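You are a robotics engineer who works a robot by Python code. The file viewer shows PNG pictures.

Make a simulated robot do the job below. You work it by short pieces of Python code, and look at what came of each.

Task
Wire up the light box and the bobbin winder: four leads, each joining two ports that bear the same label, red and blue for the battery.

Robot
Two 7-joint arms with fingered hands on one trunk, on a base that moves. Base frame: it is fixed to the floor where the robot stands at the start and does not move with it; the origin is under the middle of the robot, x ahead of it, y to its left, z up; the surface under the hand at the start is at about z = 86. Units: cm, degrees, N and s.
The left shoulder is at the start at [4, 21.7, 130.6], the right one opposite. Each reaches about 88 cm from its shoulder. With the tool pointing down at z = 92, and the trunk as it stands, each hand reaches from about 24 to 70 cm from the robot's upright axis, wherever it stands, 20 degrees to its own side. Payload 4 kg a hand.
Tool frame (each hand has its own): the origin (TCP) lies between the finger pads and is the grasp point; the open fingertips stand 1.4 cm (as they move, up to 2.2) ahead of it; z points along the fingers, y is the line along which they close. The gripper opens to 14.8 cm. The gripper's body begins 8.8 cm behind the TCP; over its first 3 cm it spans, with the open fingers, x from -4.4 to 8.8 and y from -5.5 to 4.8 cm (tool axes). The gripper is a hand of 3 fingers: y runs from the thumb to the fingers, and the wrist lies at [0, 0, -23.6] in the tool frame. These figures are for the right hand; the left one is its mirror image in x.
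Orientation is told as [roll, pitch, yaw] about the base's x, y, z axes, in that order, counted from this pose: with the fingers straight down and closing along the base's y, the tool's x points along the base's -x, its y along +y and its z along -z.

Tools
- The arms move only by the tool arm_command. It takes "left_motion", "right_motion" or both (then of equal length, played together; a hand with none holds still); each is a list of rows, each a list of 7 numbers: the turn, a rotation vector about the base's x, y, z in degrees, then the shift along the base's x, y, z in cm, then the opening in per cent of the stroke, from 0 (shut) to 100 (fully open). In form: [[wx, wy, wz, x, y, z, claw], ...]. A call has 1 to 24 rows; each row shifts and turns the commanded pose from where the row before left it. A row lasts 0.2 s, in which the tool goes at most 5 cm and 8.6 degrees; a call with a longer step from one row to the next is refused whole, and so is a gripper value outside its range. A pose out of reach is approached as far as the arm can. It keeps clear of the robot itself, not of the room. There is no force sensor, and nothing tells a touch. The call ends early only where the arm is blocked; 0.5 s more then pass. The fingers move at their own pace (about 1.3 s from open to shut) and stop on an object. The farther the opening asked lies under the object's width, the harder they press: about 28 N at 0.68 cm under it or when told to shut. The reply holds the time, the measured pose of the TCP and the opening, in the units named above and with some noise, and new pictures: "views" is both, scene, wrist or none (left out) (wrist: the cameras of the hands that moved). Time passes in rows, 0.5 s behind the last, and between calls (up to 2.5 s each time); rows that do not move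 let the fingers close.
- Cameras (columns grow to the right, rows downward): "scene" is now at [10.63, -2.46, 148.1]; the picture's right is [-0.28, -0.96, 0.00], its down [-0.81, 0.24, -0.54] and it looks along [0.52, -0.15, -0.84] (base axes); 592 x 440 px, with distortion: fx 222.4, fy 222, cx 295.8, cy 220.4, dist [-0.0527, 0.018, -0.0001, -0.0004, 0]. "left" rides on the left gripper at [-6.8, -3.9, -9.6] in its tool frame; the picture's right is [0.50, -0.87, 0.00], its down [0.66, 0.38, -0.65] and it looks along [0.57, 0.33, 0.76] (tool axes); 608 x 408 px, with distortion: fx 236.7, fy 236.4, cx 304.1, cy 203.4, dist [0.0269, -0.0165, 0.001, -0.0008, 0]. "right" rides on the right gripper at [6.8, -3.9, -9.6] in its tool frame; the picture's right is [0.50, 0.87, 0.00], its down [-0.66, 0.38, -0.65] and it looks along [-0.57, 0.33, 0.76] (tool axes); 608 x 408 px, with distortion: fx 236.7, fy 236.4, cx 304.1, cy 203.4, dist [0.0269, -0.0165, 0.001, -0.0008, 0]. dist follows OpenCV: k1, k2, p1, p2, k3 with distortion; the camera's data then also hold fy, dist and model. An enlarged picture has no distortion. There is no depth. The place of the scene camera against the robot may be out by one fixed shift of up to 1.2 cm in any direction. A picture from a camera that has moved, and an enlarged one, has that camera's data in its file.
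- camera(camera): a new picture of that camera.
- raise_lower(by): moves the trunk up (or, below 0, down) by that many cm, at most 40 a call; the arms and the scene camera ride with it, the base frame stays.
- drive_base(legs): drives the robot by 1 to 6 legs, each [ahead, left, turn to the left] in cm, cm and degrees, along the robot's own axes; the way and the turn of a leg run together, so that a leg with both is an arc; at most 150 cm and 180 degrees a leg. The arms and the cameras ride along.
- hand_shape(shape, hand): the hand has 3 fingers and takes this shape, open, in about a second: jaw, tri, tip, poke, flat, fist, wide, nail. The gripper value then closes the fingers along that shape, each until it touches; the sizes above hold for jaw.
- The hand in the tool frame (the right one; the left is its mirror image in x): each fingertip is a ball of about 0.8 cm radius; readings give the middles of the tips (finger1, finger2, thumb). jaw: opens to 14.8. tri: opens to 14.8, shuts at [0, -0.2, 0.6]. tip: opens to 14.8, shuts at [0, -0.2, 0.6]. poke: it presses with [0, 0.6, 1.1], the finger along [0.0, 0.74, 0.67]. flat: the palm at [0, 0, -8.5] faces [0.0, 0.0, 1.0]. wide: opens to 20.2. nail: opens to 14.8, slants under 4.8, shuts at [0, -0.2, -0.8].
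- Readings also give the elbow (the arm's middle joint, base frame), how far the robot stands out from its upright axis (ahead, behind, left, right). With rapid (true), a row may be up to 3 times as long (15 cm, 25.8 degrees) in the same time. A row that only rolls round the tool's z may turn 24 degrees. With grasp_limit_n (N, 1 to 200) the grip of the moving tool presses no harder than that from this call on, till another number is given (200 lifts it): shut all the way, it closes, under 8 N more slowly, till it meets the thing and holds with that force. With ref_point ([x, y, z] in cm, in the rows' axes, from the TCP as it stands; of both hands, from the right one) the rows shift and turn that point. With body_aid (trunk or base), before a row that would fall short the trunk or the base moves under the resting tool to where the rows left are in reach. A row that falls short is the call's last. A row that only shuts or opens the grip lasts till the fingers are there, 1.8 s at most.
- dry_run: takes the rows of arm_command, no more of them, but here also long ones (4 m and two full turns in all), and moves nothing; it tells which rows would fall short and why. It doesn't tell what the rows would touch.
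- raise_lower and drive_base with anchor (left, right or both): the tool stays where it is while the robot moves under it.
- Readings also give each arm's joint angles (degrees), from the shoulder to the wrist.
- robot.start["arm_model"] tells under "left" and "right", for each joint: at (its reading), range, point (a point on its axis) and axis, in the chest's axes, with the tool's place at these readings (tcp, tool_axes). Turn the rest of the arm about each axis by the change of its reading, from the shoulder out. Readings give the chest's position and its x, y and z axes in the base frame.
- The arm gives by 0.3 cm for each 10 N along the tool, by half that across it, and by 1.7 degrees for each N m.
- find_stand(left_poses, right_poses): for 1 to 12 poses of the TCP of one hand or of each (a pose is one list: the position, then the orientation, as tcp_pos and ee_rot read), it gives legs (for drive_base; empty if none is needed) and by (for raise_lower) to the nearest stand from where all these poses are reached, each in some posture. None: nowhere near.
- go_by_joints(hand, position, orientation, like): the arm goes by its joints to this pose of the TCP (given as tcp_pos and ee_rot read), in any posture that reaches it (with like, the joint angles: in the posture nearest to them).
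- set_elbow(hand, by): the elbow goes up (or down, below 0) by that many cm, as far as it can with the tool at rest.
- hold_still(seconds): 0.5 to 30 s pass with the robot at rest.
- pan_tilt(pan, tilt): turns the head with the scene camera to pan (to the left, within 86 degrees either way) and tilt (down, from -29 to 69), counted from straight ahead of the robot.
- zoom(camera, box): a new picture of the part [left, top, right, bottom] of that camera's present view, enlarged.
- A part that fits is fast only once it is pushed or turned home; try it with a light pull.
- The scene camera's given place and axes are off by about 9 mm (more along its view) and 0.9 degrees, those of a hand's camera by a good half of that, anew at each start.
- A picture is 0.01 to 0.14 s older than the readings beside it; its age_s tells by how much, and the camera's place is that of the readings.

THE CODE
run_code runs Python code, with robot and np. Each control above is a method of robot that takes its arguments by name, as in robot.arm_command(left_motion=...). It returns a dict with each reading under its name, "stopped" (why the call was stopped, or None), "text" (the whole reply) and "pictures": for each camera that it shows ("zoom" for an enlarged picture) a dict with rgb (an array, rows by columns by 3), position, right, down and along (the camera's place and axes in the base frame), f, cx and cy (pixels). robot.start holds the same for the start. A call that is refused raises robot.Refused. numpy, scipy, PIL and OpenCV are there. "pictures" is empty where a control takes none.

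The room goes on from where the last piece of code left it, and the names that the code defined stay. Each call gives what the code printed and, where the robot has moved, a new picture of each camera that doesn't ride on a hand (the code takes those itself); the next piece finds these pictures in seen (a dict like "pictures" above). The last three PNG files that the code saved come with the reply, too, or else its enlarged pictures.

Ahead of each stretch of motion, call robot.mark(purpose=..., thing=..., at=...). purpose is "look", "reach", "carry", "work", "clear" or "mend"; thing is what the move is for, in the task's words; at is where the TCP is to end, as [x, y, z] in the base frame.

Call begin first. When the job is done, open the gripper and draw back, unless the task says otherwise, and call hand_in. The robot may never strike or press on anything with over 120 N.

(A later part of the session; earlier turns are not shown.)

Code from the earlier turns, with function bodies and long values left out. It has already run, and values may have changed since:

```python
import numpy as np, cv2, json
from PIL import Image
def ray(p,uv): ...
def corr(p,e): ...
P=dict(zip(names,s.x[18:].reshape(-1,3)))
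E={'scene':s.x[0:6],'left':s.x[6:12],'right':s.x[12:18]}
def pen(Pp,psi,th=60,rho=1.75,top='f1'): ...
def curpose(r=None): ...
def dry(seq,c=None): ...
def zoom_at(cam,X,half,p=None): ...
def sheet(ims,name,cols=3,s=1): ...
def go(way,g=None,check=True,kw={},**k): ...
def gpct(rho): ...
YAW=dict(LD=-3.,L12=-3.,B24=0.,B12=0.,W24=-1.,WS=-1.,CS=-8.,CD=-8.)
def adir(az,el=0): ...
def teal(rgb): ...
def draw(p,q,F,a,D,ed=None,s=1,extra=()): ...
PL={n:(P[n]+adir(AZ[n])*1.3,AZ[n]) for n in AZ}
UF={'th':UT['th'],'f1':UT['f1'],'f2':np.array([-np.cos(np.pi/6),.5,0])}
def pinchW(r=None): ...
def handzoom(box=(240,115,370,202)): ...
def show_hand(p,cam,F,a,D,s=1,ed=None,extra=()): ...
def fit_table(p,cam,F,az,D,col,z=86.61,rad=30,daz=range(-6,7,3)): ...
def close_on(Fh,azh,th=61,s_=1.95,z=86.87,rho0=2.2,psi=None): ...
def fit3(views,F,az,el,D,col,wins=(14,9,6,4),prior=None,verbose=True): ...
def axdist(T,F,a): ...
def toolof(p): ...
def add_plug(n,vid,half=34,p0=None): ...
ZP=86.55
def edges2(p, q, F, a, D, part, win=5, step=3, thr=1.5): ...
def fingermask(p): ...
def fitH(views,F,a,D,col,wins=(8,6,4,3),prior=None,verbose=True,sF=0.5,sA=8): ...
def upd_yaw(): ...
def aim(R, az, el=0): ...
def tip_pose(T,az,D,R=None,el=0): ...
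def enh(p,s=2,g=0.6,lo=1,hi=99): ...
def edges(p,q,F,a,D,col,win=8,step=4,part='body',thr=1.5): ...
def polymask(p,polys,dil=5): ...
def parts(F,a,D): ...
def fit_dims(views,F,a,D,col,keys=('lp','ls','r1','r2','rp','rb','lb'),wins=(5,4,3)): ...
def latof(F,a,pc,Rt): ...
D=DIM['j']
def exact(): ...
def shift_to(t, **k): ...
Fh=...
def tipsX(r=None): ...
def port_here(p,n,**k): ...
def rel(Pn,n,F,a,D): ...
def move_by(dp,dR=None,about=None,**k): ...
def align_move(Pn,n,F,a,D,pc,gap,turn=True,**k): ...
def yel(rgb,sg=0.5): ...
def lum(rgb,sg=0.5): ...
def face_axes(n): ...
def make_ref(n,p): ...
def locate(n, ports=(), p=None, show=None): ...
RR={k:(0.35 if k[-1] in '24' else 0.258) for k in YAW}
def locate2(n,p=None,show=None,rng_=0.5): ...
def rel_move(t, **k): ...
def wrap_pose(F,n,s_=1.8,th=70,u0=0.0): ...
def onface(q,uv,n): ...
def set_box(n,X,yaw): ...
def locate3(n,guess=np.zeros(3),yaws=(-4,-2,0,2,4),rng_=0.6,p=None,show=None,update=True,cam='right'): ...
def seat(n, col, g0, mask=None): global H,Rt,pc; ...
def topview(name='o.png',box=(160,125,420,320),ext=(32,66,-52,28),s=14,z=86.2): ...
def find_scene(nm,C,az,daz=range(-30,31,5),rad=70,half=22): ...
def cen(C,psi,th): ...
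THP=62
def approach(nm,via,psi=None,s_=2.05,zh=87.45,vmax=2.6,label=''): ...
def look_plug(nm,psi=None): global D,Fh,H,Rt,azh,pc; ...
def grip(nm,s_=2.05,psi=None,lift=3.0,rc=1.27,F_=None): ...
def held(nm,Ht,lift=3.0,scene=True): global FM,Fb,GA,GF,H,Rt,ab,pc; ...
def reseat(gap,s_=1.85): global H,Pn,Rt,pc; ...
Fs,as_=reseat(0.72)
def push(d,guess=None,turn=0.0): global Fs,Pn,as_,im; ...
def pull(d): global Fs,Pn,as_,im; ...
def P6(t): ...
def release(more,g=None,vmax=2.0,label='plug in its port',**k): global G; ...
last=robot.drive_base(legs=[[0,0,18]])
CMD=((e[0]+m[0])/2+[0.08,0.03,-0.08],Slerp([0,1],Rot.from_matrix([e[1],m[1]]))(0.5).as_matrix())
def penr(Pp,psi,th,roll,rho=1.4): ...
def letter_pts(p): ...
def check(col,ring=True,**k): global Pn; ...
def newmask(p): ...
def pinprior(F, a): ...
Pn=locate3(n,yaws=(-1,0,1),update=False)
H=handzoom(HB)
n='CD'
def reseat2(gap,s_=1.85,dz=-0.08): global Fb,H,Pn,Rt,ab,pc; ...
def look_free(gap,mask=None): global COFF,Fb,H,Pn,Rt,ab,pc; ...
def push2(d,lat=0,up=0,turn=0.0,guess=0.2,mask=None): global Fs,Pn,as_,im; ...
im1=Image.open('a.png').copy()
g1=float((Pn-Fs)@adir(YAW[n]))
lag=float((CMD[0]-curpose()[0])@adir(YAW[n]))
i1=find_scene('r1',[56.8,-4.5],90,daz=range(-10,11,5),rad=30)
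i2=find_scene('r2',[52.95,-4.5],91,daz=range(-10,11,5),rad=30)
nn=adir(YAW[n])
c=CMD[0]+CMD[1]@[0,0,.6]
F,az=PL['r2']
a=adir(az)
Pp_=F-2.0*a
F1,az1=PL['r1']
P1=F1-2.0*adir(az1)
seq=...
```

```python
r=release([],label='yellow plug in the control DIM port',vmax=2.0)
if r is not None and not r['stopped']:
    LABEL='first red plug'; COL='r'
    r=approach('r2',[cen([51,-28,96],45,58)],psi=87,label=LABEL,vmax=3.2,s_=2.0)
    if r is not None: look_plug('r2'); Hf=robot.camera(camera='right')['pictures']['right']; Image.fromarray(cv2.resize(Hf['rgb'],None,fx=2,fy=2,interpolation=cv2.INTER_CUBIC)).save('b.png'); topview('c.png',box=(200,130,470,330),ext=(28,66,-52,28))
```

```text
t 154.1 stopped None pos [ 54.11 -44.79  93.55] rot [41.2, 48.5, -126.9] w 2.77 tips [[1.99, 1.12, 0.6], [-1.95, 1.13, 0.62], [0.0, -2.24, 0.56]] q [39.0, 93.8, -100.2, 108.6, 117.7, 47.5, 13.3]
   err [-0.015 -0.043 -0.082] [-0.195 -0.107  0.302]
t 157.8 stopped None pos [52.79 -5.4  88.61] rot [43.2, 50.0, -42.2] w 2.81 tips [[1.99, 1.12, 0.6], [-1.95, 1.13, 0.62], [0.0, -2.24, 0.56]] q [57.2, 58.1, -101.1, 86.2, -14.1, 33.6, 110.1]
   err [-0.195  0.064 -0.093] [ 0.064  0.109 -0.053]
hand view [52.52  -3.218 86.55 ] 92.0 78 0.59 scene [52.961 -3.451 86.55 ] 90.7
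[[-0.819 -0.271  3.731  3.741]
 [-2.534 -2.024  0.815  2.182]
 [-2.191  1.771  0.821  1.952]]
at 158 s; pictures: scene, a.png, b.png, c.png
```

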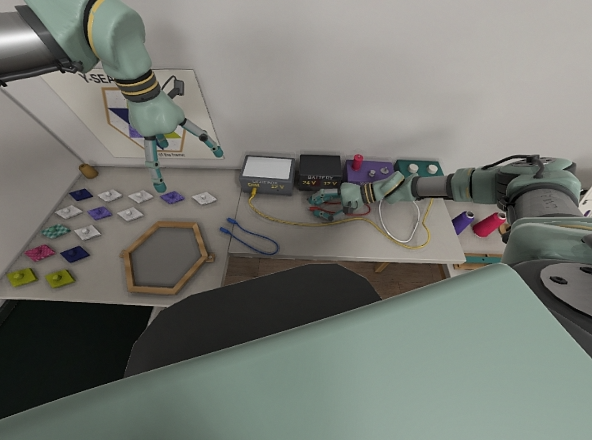

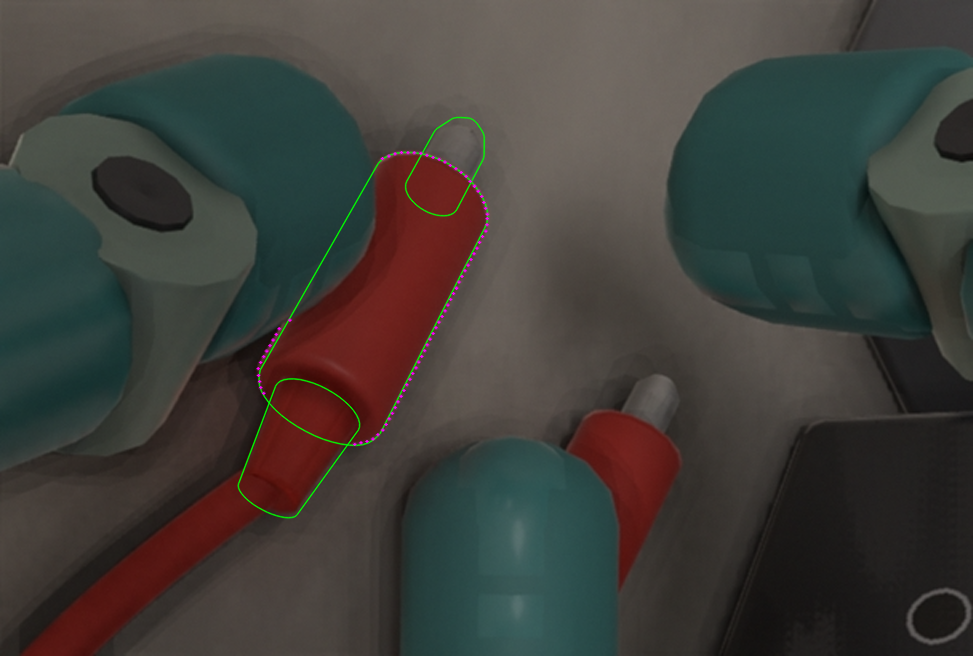

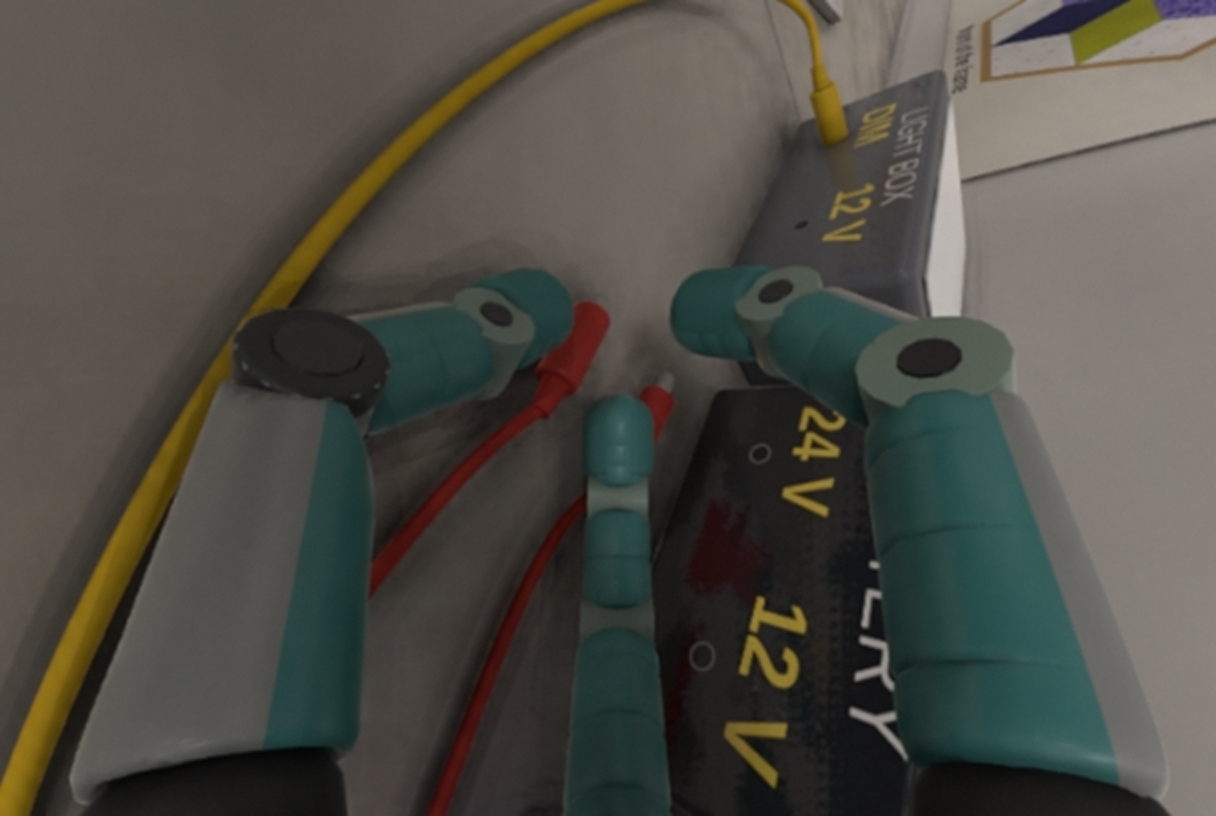

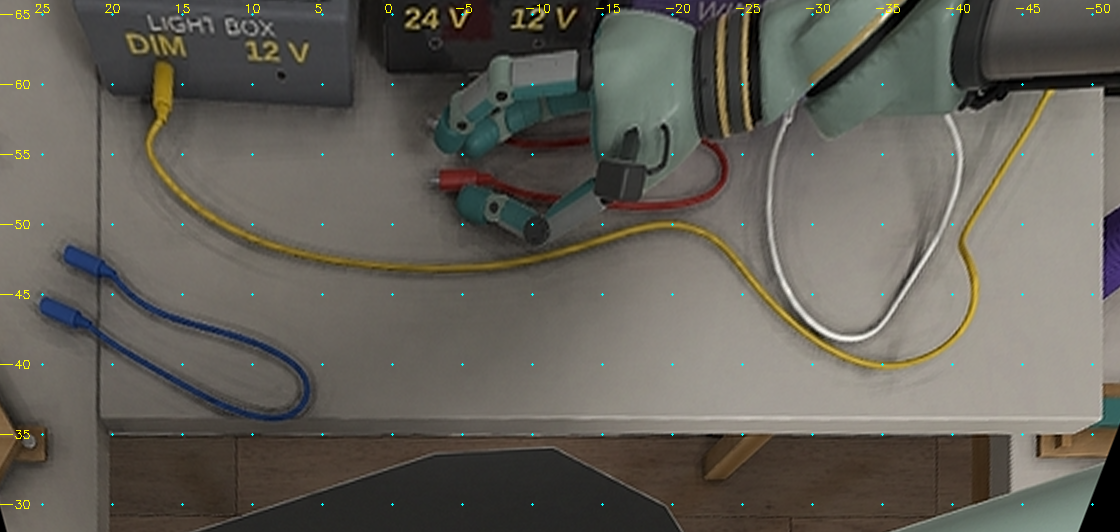

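```python
Ht=grip('r2',s_=1.95,psi=89,F_=Fh*0.6+PL['r2'][0]*0.4)
held('r2',Ht)
```

```text
t 161.5 stopped None pos [52.81 -5.36 87.74] rot [43.2, 49.9, -40.3] w 1.28 tips [[0.49, 0.31, 0.22], [-0.68, 0.88, 0.37], [0.02, -1.27, 0.56]] q [56.8, 56.4, -101.3, 82.8, -15.3, 37.0, 108.3]
   err [-0.105 -0.078  0.062] [-0.004  0.035 -0.153]
t 163.5 stopped None pos [52.76 -5.34 90.88] rot [43.3, 50.0, -40.3] w 0.9 tips [[1.12, 0.64, 0.57], [-1.01, 0.6, 0.66], [-0.01, -1.36, 0.55]] q [61.7, 59.3, -103.7, 88.5, -16.5, 34.7, 113.2]
   err [-0.155 -0.058 -0.098] [ 0.11   0.069 -0.23 ]
fit [52.559 -2.691 89.353 98.816  1.623] [{'body': (0, 0), 'pin': (0, 0), 'rel': (7, 1.33)}] sd [0.154 0.034 0.239 4.223 5.228]
lat -0.03234548739899701 GF [ 0.099 -0.406  3.206] GA [0.509 0.092 0.856]
[[-1.639 -0.1    2.527  2.529]
 [-2.651 -0.972  0.865  1.302]
 [-2.415  1.217  0.813  1.464]]
at 164 s; pictures: scene, a.png
```

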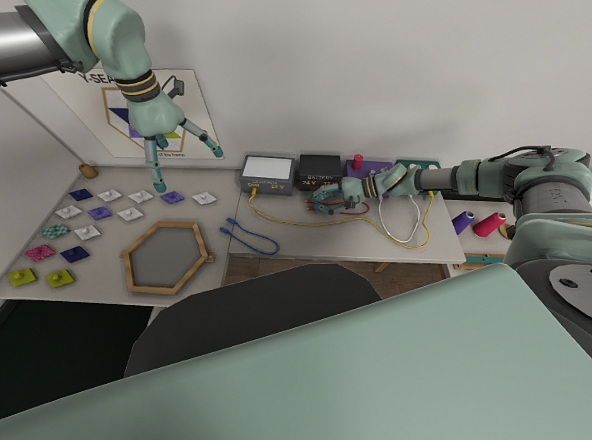

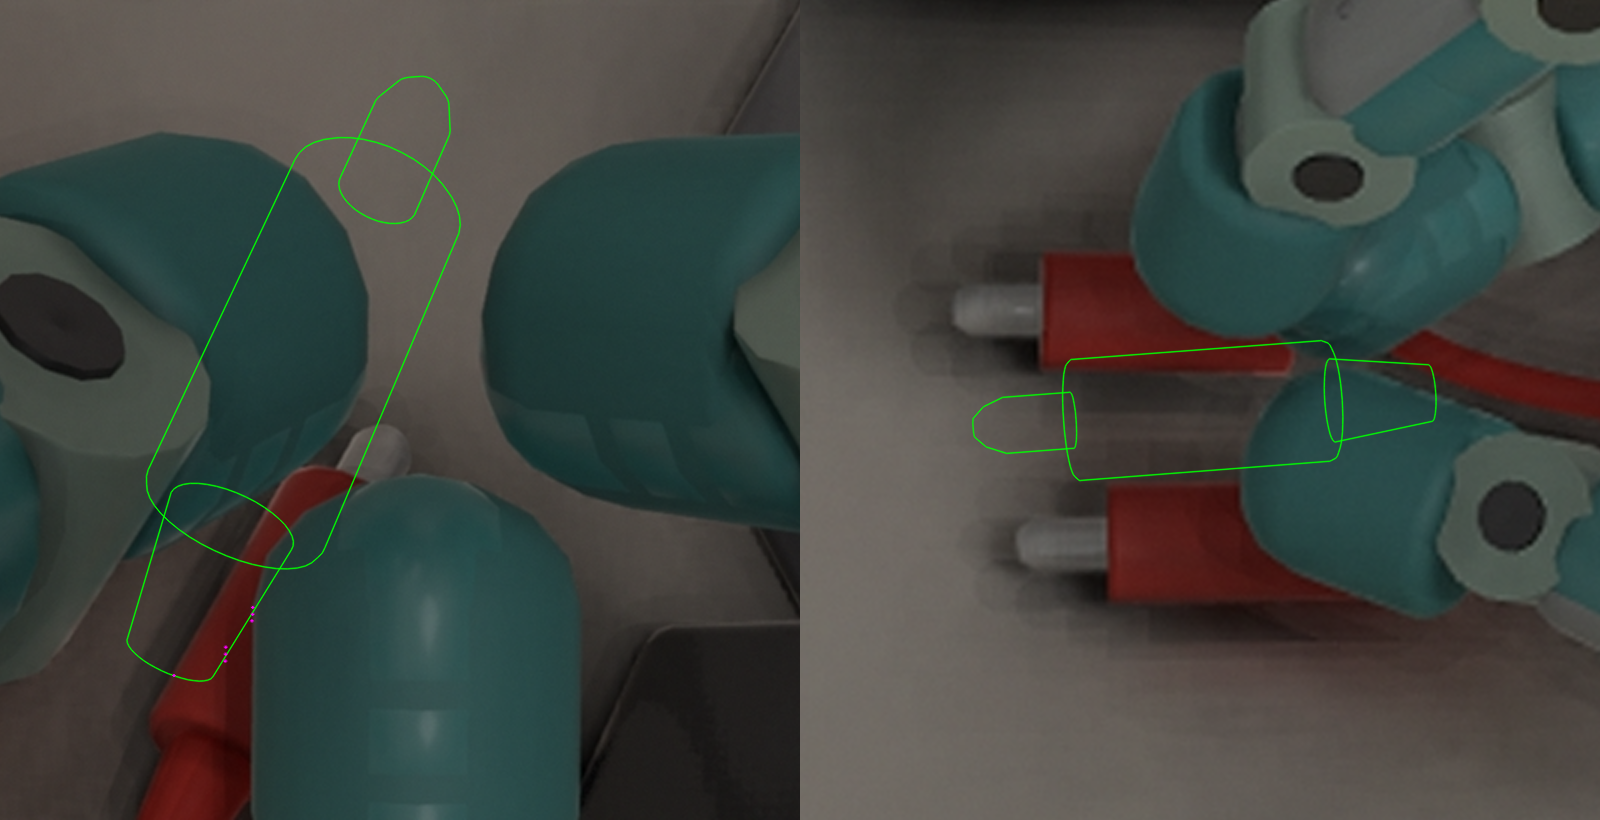

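```python
Image.fromarray(np.clip((cv2.resize(Ht['rgb'],None,fx=2,fy=2,interpolation=cv2.INTER_CUBIC)/150.)**0.8*255,0,255).astype(np.uint8)).save('a.png')
Hf=robot.camera(camera='right')['pictures']['right']; Image.fromarray(cv2.resize(Hf['rgb'],None,fx=2,fy=2,interpolation=cv2.INTER_CUBIC)).save('b.png')
print(toolof(Ht)[0],toolof(H)[0],CMD[0]); print(last['text'])
p2,R2_=toolof(Ht); print(np.array([[0.49,0.31,0.22],[-0.68,0.88,0.37],[0.02,-1.27,0.56]])@R2_.T+p2)
S1=zoom_at('scene',np.array([54,-7,86.5]),30); Image.fromarray(cv2.resize(S1['rgb'],None,fx=2,fy=2,interpolation=cv2.INTER_CUBIC)).save('c.png')
```

```text
[52.851 -5.541 87.586] [52.899 -5.474 90.962] [52.915 -5.282 90.978]
time_s: 163.5
left_tcp_pos: [46.94, 27.29, 112.8]
left_ee_rot: [0.2, 0.0, 18.2]
left_grip_width: 14.77
left_shape: jaw
left_fingertips: [[-7.05, 4.13, 0.52], [7.14, 4.15, 0.66], [0.02, -8.16, 0.59]]
left_joint angles: [100.7, 26.0, -95.7, 90.4, -115.1, 108.0, -60.6]
left_elbow: [24.66, 45.04, 136.45]
right_tcp_pos: [52.76, -5.34, 90.88]
right_ee_rot: [43.3, 50.0, -40.3]
right_grip_width: 0.9
right_shape: jaw
right_fingertips: [[1.12, 0.64, 0.57], [-1.01, 0.6, 0.66], [-0.01, -1.36, 0.55]]
right_joint angles: [61.7, 59.3, -103.7, 88.5, -16.5, 34.7, 113.2]
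right_elbow: [37.19, -42.27, 119.78]
right joints allow a turn about the tool's z of: [100.0, -310.0]
trunk travel left (down, up): [-47.5, 3.0]
robot x, y, heading: [0.16, 0.28, 18.0]
stands out: [62.6, 27.6, 41.6, 58.7]
chest position: [0.66, -0.03, 130.55]
chest axes: [[0.9503, 0.3114, -0.0045], [-0.3114, 0.9503, 0.0011], [0.0047, 0.0004, 1.0]]
head pan, tilt: [-16.3, 57.2]
[[52.886 -5.075 87.994]
 [53.958 -5.312 87.28 ]
 [51.746 -5.31  86.779]]
at 164 s; pictures: a.png, b.png, c.png
```

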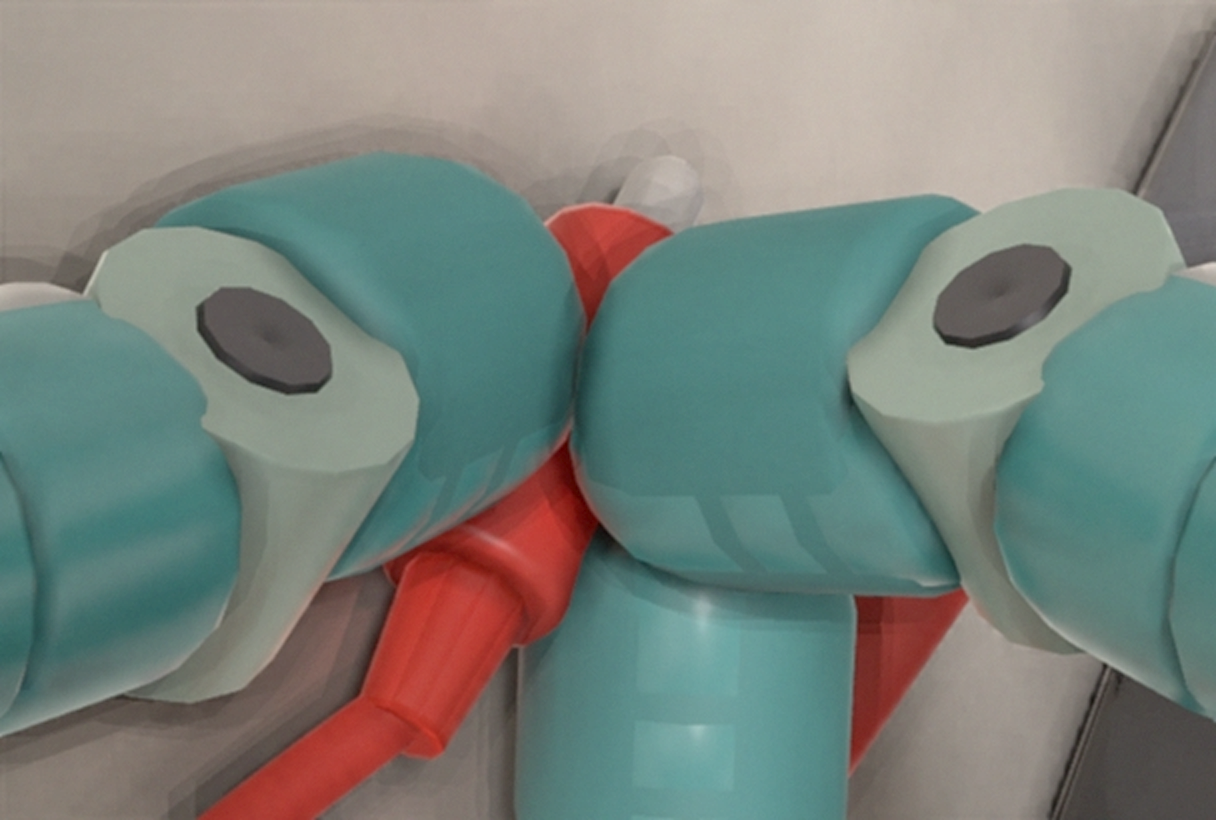

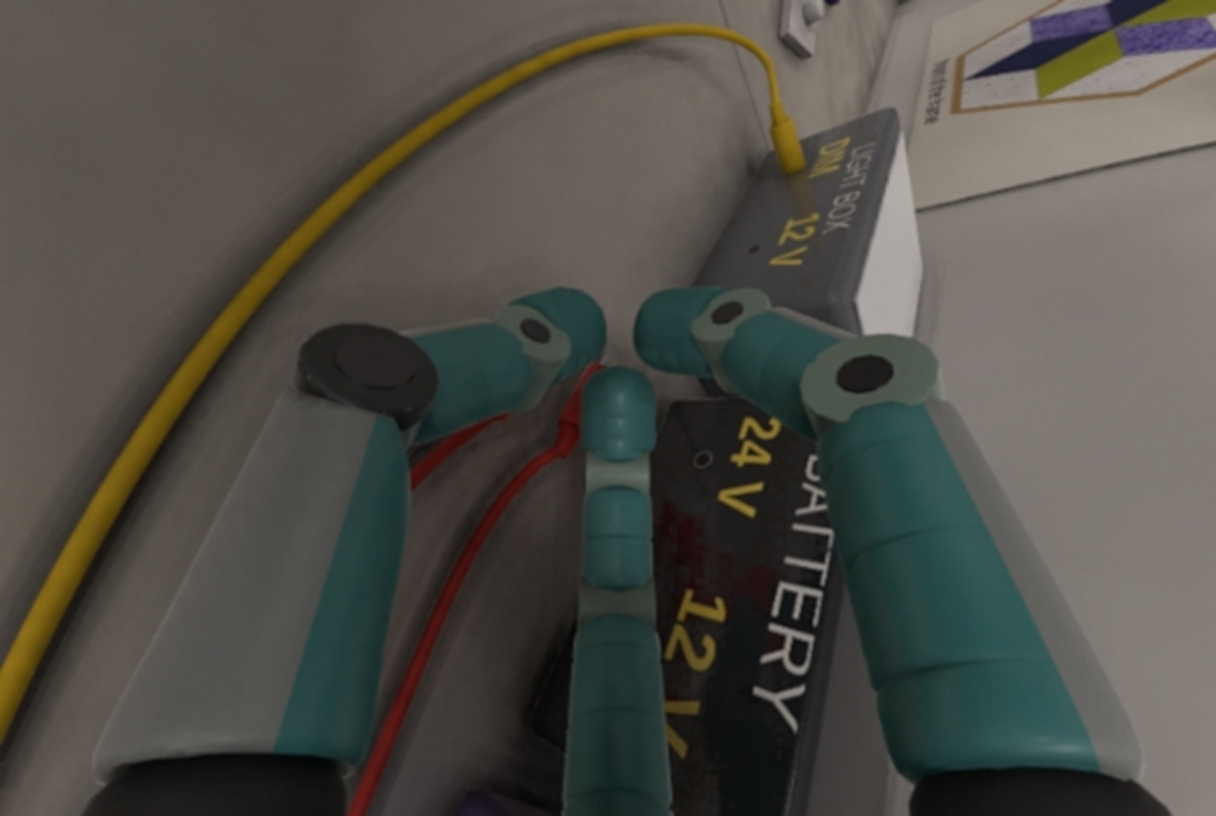

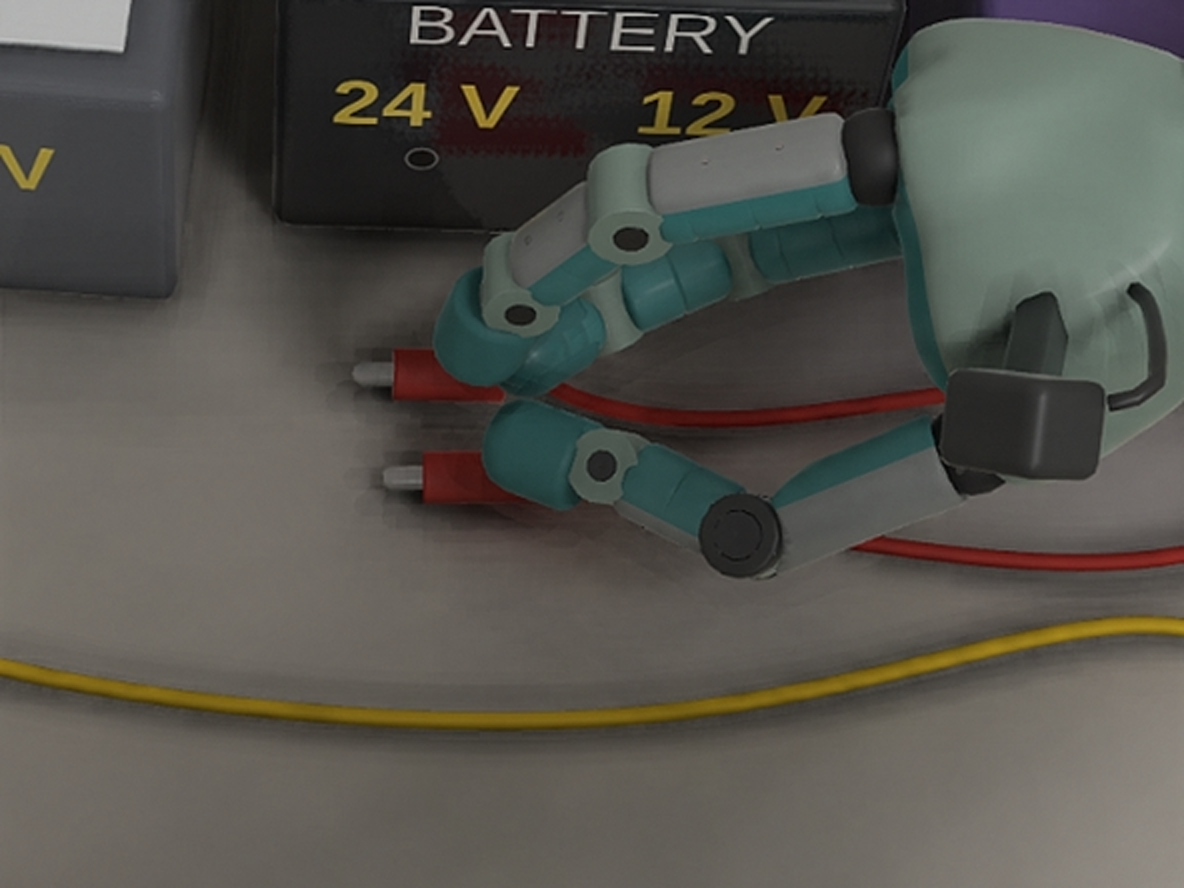

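```python
qh=corr(Hf,E['right']); qs=corr(S1,E['scene']); pc_,Rt_=toolof(Hf)
def tri2(r1,r2):
    A=sum(np.eye(3)-np.outer(d,d) for o,d in (r1,r2)); b=sum((np.eye(3)-np.outer(d,d))@o for o,d in (r1,r2)); X=np.linalg.solve(A,b)
    return X,np.linalg.norm(np.cross(X-r1[0],r1[1]))
for nm_,k,uh,us in [('thDIP','th',(535,331),(601,467)),('thPIP','th',(368,362),(741,532)),('f1DIP','f1',(727,312),(520,314)),('f1PIP','f1',(865,372),(630,237))]:
    X,e=tri2(ray(qh,np.array(uh)/2-.25),ray(qs,np.array(us)/2-.25)); x=Rt_.T@(X-pc_); u=UF[k]
    print(nm_,'radial',round(x@u,2),'tang',round(x@np.cross([0,0,1],u),2),'z',round(x[2],2),'err',round(e,2))
i2=find_scene('r1',[56.8,-4.5],90,daz=range(-10,11,5),rad=30)
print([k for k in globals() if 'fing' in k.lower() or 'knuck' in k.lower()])
```

```text
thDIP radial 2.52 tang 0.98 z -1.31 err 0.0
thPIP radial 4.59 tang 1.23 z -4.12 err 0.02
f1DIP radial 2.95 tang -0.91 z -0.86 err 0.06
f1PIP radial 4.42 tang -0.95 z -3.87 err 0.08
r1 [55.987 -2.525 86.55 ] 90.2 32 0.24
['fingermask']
at 164 s; pictures: 504_zoom.png
```

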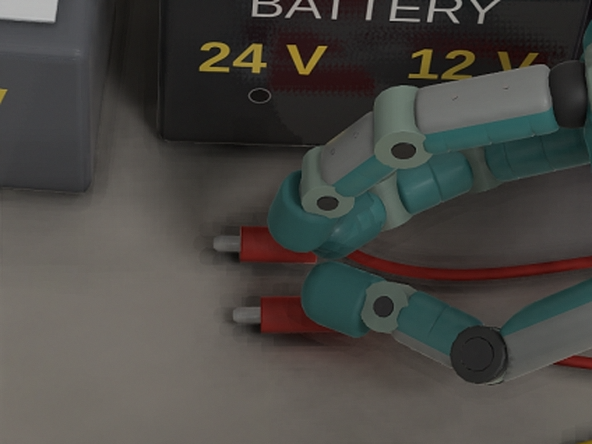

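```python
i2=find_scene('r2',[52.9,-4.6],90,daz=range(-10,11,5),rad=25,half=18); i1=find_scene('r1',[56.0,-3.9],90,daz=range(-10,11,5),rad=25,half=18)
sheet([i1,i2],'a.png',2)
# cord of the far plug, from the enlarged scene picture
def onz(q,uv,z): o,d=ray(q,np.array(uv,float)); return o+d*(z-o[2])/d[2]
C1=np.array([onz(qs,np.array(u)/2-.25,z) for u,z in [((558,388),86.5),((590,403),86.35),((630,413),86.2),((690,418),86.15),((760,415),86.15),((850,406),86.15),((935,396),86.15)]]); print(C1)
CY=np.array([onz(qs,np.array(u)/2-.25,86.15) for u in [(200,700),(400,718),(600,717),(800,695),(1000,650)]]); print(CY)
def segd(A,B,Pts):
    t=np.clip(((Pts-A)@(B-A))/((B-A)@(B-A)),0,1); return np.linalg.norm(Pts-A-t[:,None]*(B-A),axis=1)
def plugpts(F,az):
    a=adir(az); s=np.r_[np.linspace(0.3,2.3,8),2.8,3.2,3.5]; return F-np.outer(s,a),np.r_[np.ones(8)*0.62,0.38,0.33,0.28]
def dens(C,r): 
    X=np.concatenate([np.linspace(a,b,6) for a,b in zip(C,C[1:])]); return X,np.ones(len(X))*r
def fingers(p,R,rho):
    out={}
    for k in ('f1','f2','th'):
        u=UF[k]; J=[u*rho+[0,0,.6],u*(rho+1.45)+[0,0,-1.1],u*(rho*0.8+3.45)+[0,0,-4.0],u*3.6+[0,0,-9.5]]; out[k]=[p+R@j for j in J]
    return out
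def clear(p,R,rho,obs):
    fg=fingers(p,R,rho); res={}
    for k in ('f2','th'):
        J=fg[k]; res[k]=min(float((segd(J[i],J[i+1],X)-r-rr).min()) for X,r in obs for i,rr in enumerate((0.83,0.88,1.0)))
    return res
obs=[plugpts(*PL['r1']),dens(np.r_[[PL['r1'][0]-3.6*adir(PL['r1'][1])],C1],0.19),dens(CY,0.19)]
F,az=PL['r2']
for th in (62,55,50,45):
    for dpsi in (0,-8,-15):
        o=[]
        for s_ in (1.7,2.05):
            Pp_=F-s_*adir(az)
            for rho in (1.8,1.42):
                p_,R_=pen([Pp_[0],Pp_[1],86.75],az+dpsi,th,rho=rho); c=clear(p_,R_,rho,obs); o+=[round(c['f2'],2),round(c['th'],2)]
        print(th,dpsi,o)
```

```text
r2 [53.128 -3.227 86.55 ] 90.0 45 0.91
r1 [55.999 -2.522 86.55 ] 90.3 39 0.3
[[ 55.759  -6.368  86.5  ]
 [ 55.465  -7.126  86.35 ]
 [ 55.324  -8.075  86.2  ]
 [ 55.273  -9.484  86.15 ]
 [ 55.427 -11.129  86.15 ]
 [ 55.775 -13.257  86.15 ]
 [ 56.148 -15.278  86.15 ]]
[[ 47.11    1.665  86.15 ]
 [ 46.824  -2.771  86.15 ]
 [ 47.028  -7.191  86.15 ]
 [ 47.775 -11.644  86.15 ]
 [ 49.136 -16.192  86.15 ]]
62 0 [-0.64, 0.8, -0.59, 0.98, -0.6, 0.81, -0.52, 0.97]
62 -8 [-0.54, 0.5, -0.5, 0.63, -0.52, 0.47, -0.46, 0.57]
62 -15 [-0.47, 0.37, -0.37, 0.41, -0.42, 0.29, -0.34, 0.35]
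55 0 [-0.46, 1.26, -0.38, 1.39, -0.46, 1.24, -0.34, 1.38]
55 -8 [-0.38, 1.0, -0.29, 1.1, -0.38, 1.02, -0.25, 1.08]
55 -15 [-0.28, 0.9, -0.18, 0.97, -0.28, 0.87, -0.15, 0.9]
50 0 [-0.36, 1.61, -0.24, 1.72, -0.37, 1.57, -0.23, 1.69]
50 -8 [-0.28, 1.38, -0.14, 1.46, -0.29, 1.38, -0.13, 1.47]
50 -15 [-0.19, 1.28, -0.04, 1.34, -0.2, 1.28, -0.03, 1.31]
45 0 [-0.29, 1.97, -0.12, 2.07, -0.28, 1.92, -0.13, 2.03]
45 -8 [-0.2, 1.77, -0.03, 1.83, -0.21, 1.75, -0.04, 1.82]
45 -15 [-0.11, 1.67, 0.08, 1.71, -0.13, 1.64, 0.06, 1.71]
at 164 s; pictures: a.png
```

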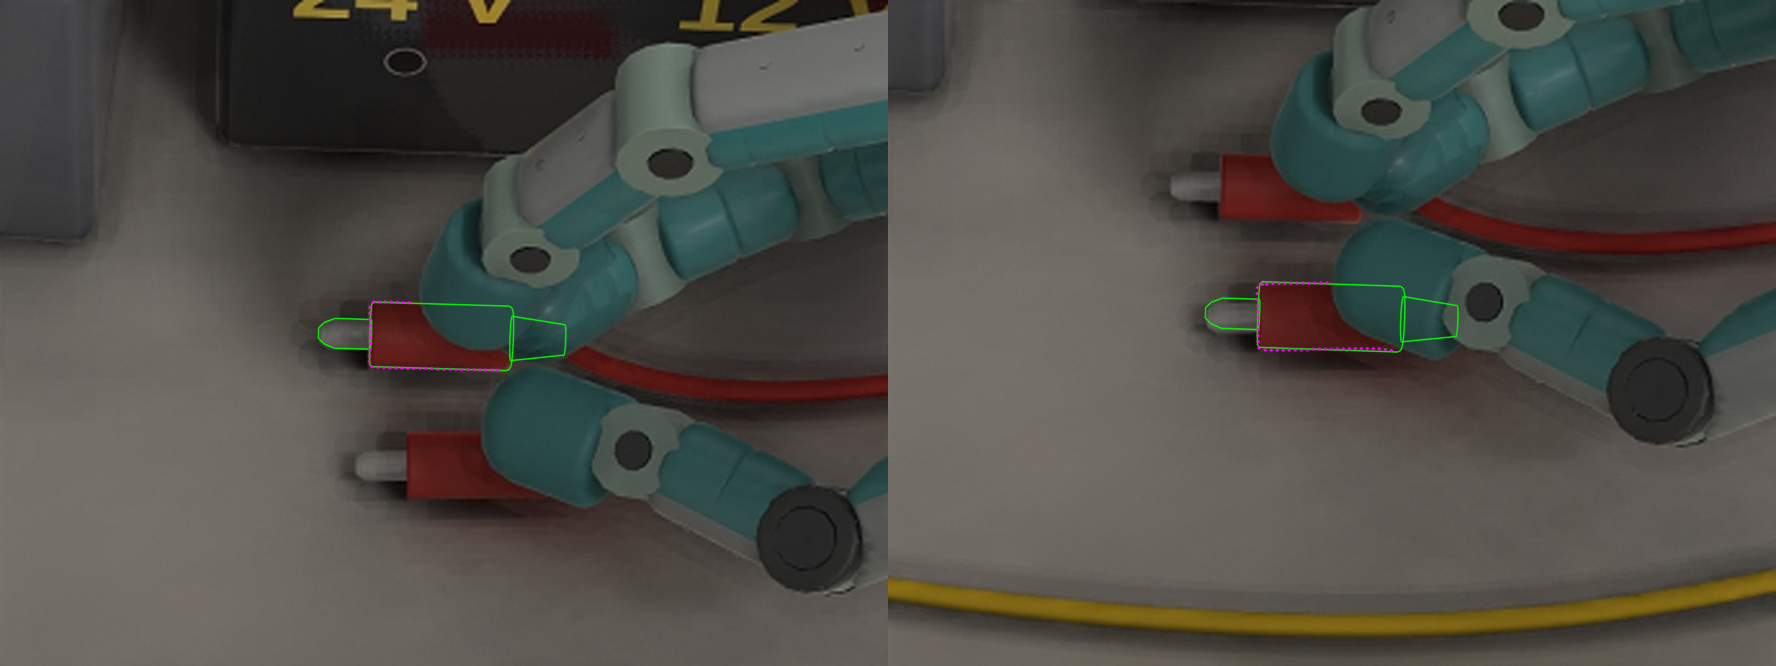

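```python
F,az=PL['r2']; Pp_=F-2.1*adir(az); TH2=52
for dx,z in [(-0.2,87.2),(-0.8,87.15),(-1.4,87.0),(-2.1,86.75)]:
    p_,R_=pen([Pp_[0]+dx,Pp_[1],z],85,TH2,rho=1.85); print(dx,z,clear(p_,R_,1.85,obs))
p_,R_=pen([Pp_[0]-2.1,Pp_[1],86.7],87,56,rho=1.42); print(clear(p_,R_,1.42,obs))
t=pen([Pp_[0]-0.15,Pp_[1],87.45],85,TH2,rho=1.85)
robot.mark(purpose='mend',thing='first red plug, missed by the pinch',at=[float(v) for v in t[0]])
r=go([t],g=gpct(1.85),vmax=1.0,wmax=4,gfrac=(0,0.4))
if r is not None:
    H=handzoom((225,125,385,233)); pc,Rt=toolof(H); q=corr(H,E['right'])
    F2,a2,eds=fitH([(H,'right')],F+pc-CMD[0],adir(az),dict(D,lp=0.3),'r',wins=(20,12,7,4,3),sF=0.3,sA=3,prior=lambda F,a:np.r_[np.ones(4)*a[2]/0.01,np.ones(4)*(F[2]-ZP)/0.15])
    T=np.array(last['right_fingertips'])@Rt.T+pc; print(axdist(T,F2,a2))
    S1=zoom_at('scene',np.array([54,-6,86.5]),22)
    sheet([draw(H,q,F2,a2,D,eds[0],1.6),cv2.resize(S1['rgb'],None,fx=1.47,fy=1.47,interpolation=cv2.INTER_CUBIC)],'a.png',2)
```

```text
-0.2 87.2 {'f2': 0.12270872900694962, 'th': 1.6179132452196892}
-0.8 87.15 {'f2': 0.3004331137676842, 'th': 1.3654541752481077}
-1.4 87.0 {'f2': 0.47034417749276713, 'th': 0.9277605811967492}
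-2.1 86.75 {'f2': 0.786350233309724, 'th': 0.38235647484600654}
{'f2': 0.7146134804201412, 'th': 0.33584065297871823}
t 165.3 stopped None pos [52.96 -5.31 88.4 ] rot [32.7, 43.4, -51.9] w 2.04 tips [[1.53, 0.91, 0.56], [-1.61, 0.84, 0.57], [0.04, -1.81, 0.6]] q [70.7, 57.2, -116.0, 93.3, -19.0, 20.0, 128.3]
   err [-0.026 -0.079 -0.148] [ 0.324  0.179 -0.117]
fit [52.929 -3.098 86.54  92.698 -0.032] [{'body': (55, 0.65), 'pin': (0, 0), 'rel': (34, 0.93)}] sd [0.059 0.035 0.054 0.697 0.274]
[[-0.766 -0.19   3.077  3.083]
 [-2.639 -1.451  0.893  1.704]
 [-2.126  1.628  0.964  1.892]]
at 166 s; pictures: scene, a.png
```

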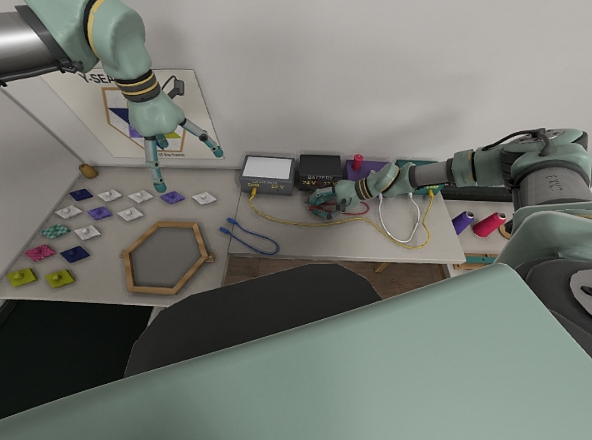

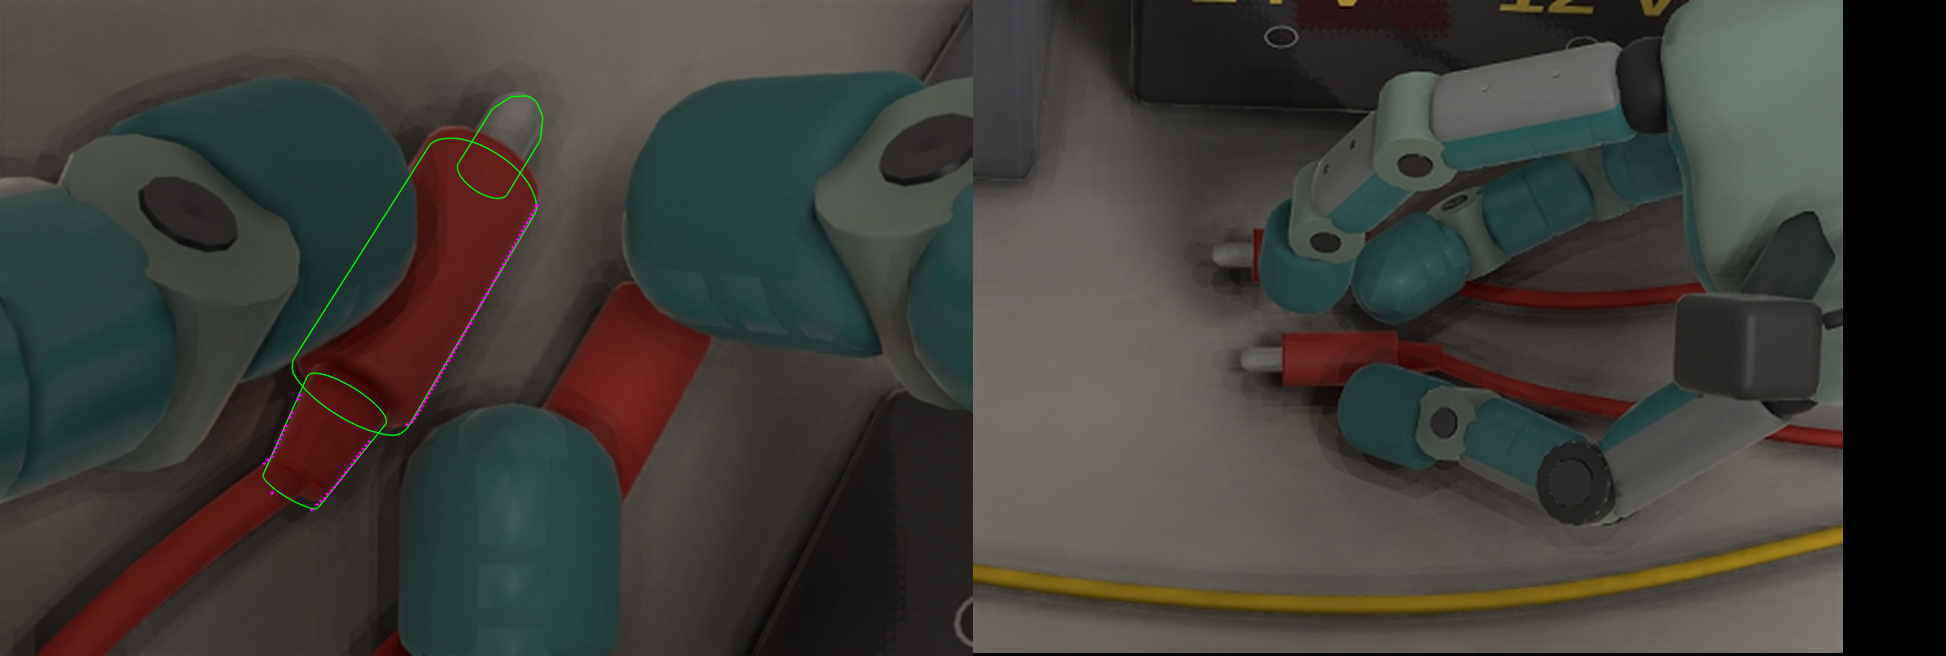

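```python
way=[pen([Pp_[0]-0.45,Pp_[1]+0.25,87.12],85,52.5,rho=1.85),pen([Pp_[0]-1.3,Pp_[1]+0.55,87.0],86,54,rho=1.85),pen([Pp_[0]-2.2,Pp_[1]+0.55,86.92],87,56,rho=1.85)]
r=go(way,vmax=0.45,wmax=3)
if r is not None:
    H=handzoom((225,125,385,233)); pc,Rt=toolof(H); q=corr(H,E['right'])
    i2=find_scene('r2',[51.2,-4.4],88,daz=range(-25,16,5),rad=35,half=20)
    sheet([cv2.resize(H['rgb'],None,fx=1.6,fy=1.6,interpolation=cv2.INTER_CUBIC),i2],'a.png',2)
```

```text
t 167.8 stopped None pos [50.86 -4.75 88.04] rot [37.0, 45.9, -46.7] w 1.99 tips [[1.53, 0.91, 0.56], [-1.59, 1.03, 0.59], [0.04, -1.81, 0.6]] q [62.8, 58.6, -108.3, 93.6, -17.7, 22.6, 120.4]
   err [-0.069  0.008  0.018] [ 0.224 -0.22   0.061]
r2 [51.023 -3.184 86.55 ] 99.9 28 1.07
at 168 s; pictures: scene, a.png
```

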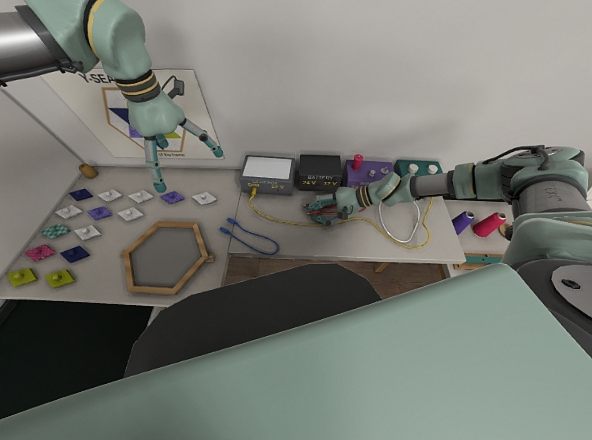

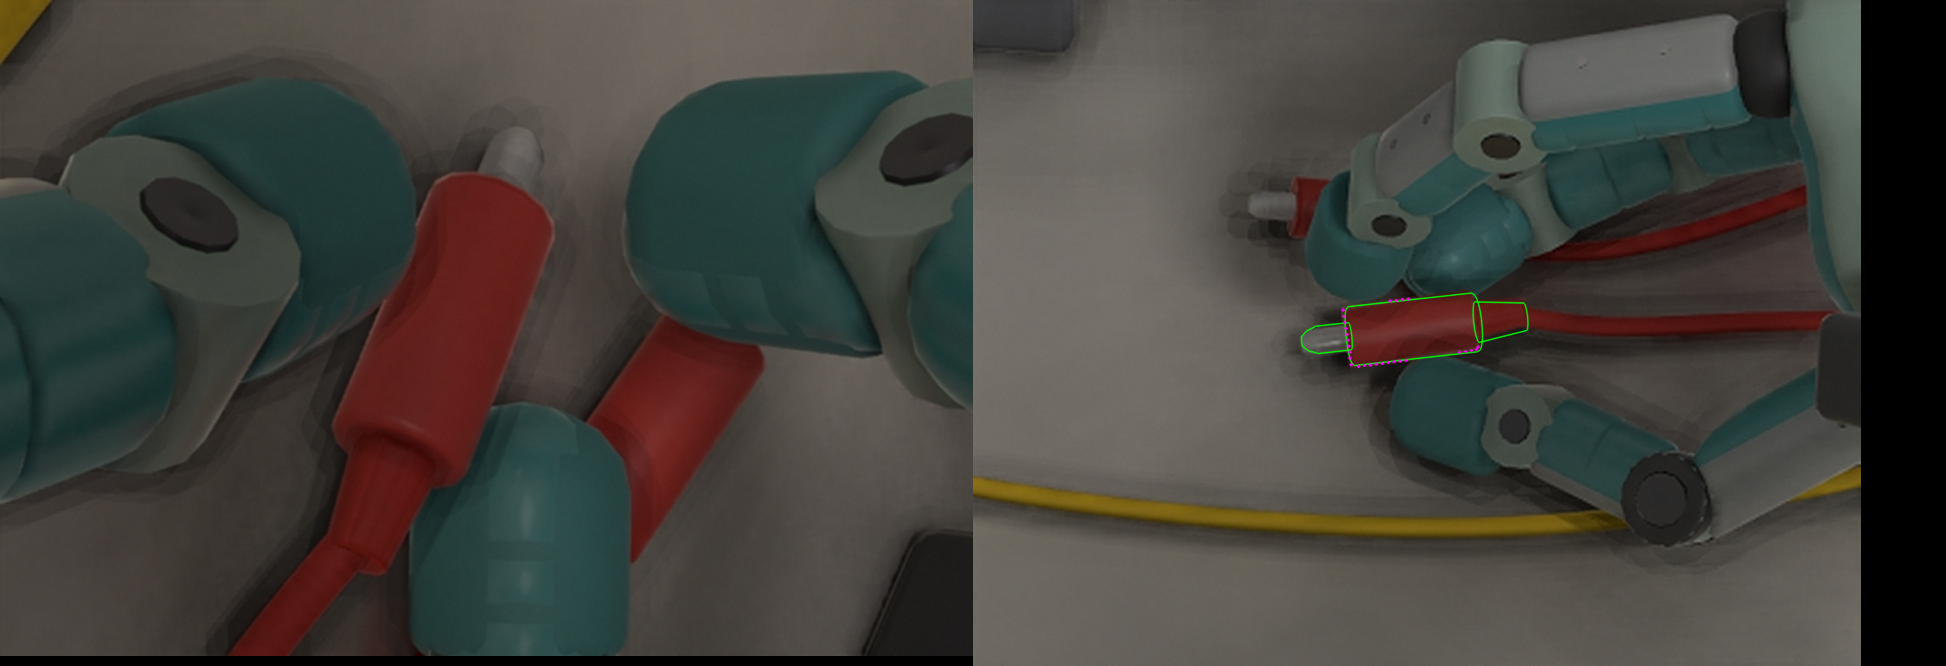

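```python
i1=find_scene('r1',[54.4,-3.4],88,daz=range(-25,16,5),rad=35,half=20)
Hf=robot.camera(camera='right')['pictures']['right']; Hz=robot.zoom(camera='right',box=[200,140,440,301])['pictures']['zoom']
Image.fromarray(np.clip((cv2.resize(Hz['rgb'],None,fx=2,fy=2,interpolation=cv2.INTER_CUBIC)/150.)**0.8*255,0,255).astype(np.uint8)).save('a.png')
Image.fromarray(i1).save('b.png')
S1=zoom_at('scene',np.array([53,-12,86.5]),45); Image.fromarray(cv2.resize(S1['rgb'],None,fx=2,fy=2,interpolation=cv2.INTER_CUBIC)).save('c.png')
print(np.array(last['right_fingertips'])@Rt.T+pc)
```

```text
r1 [54.166 -2.066 86.55 ] 87.7 11 0.5
[[51.234 -3.531 89.217]
 [52.828 -5.066 87.014]
 [49.559 -4.883 86.984]]
at 168 s; pictures: a.png, b.png, c.png
```

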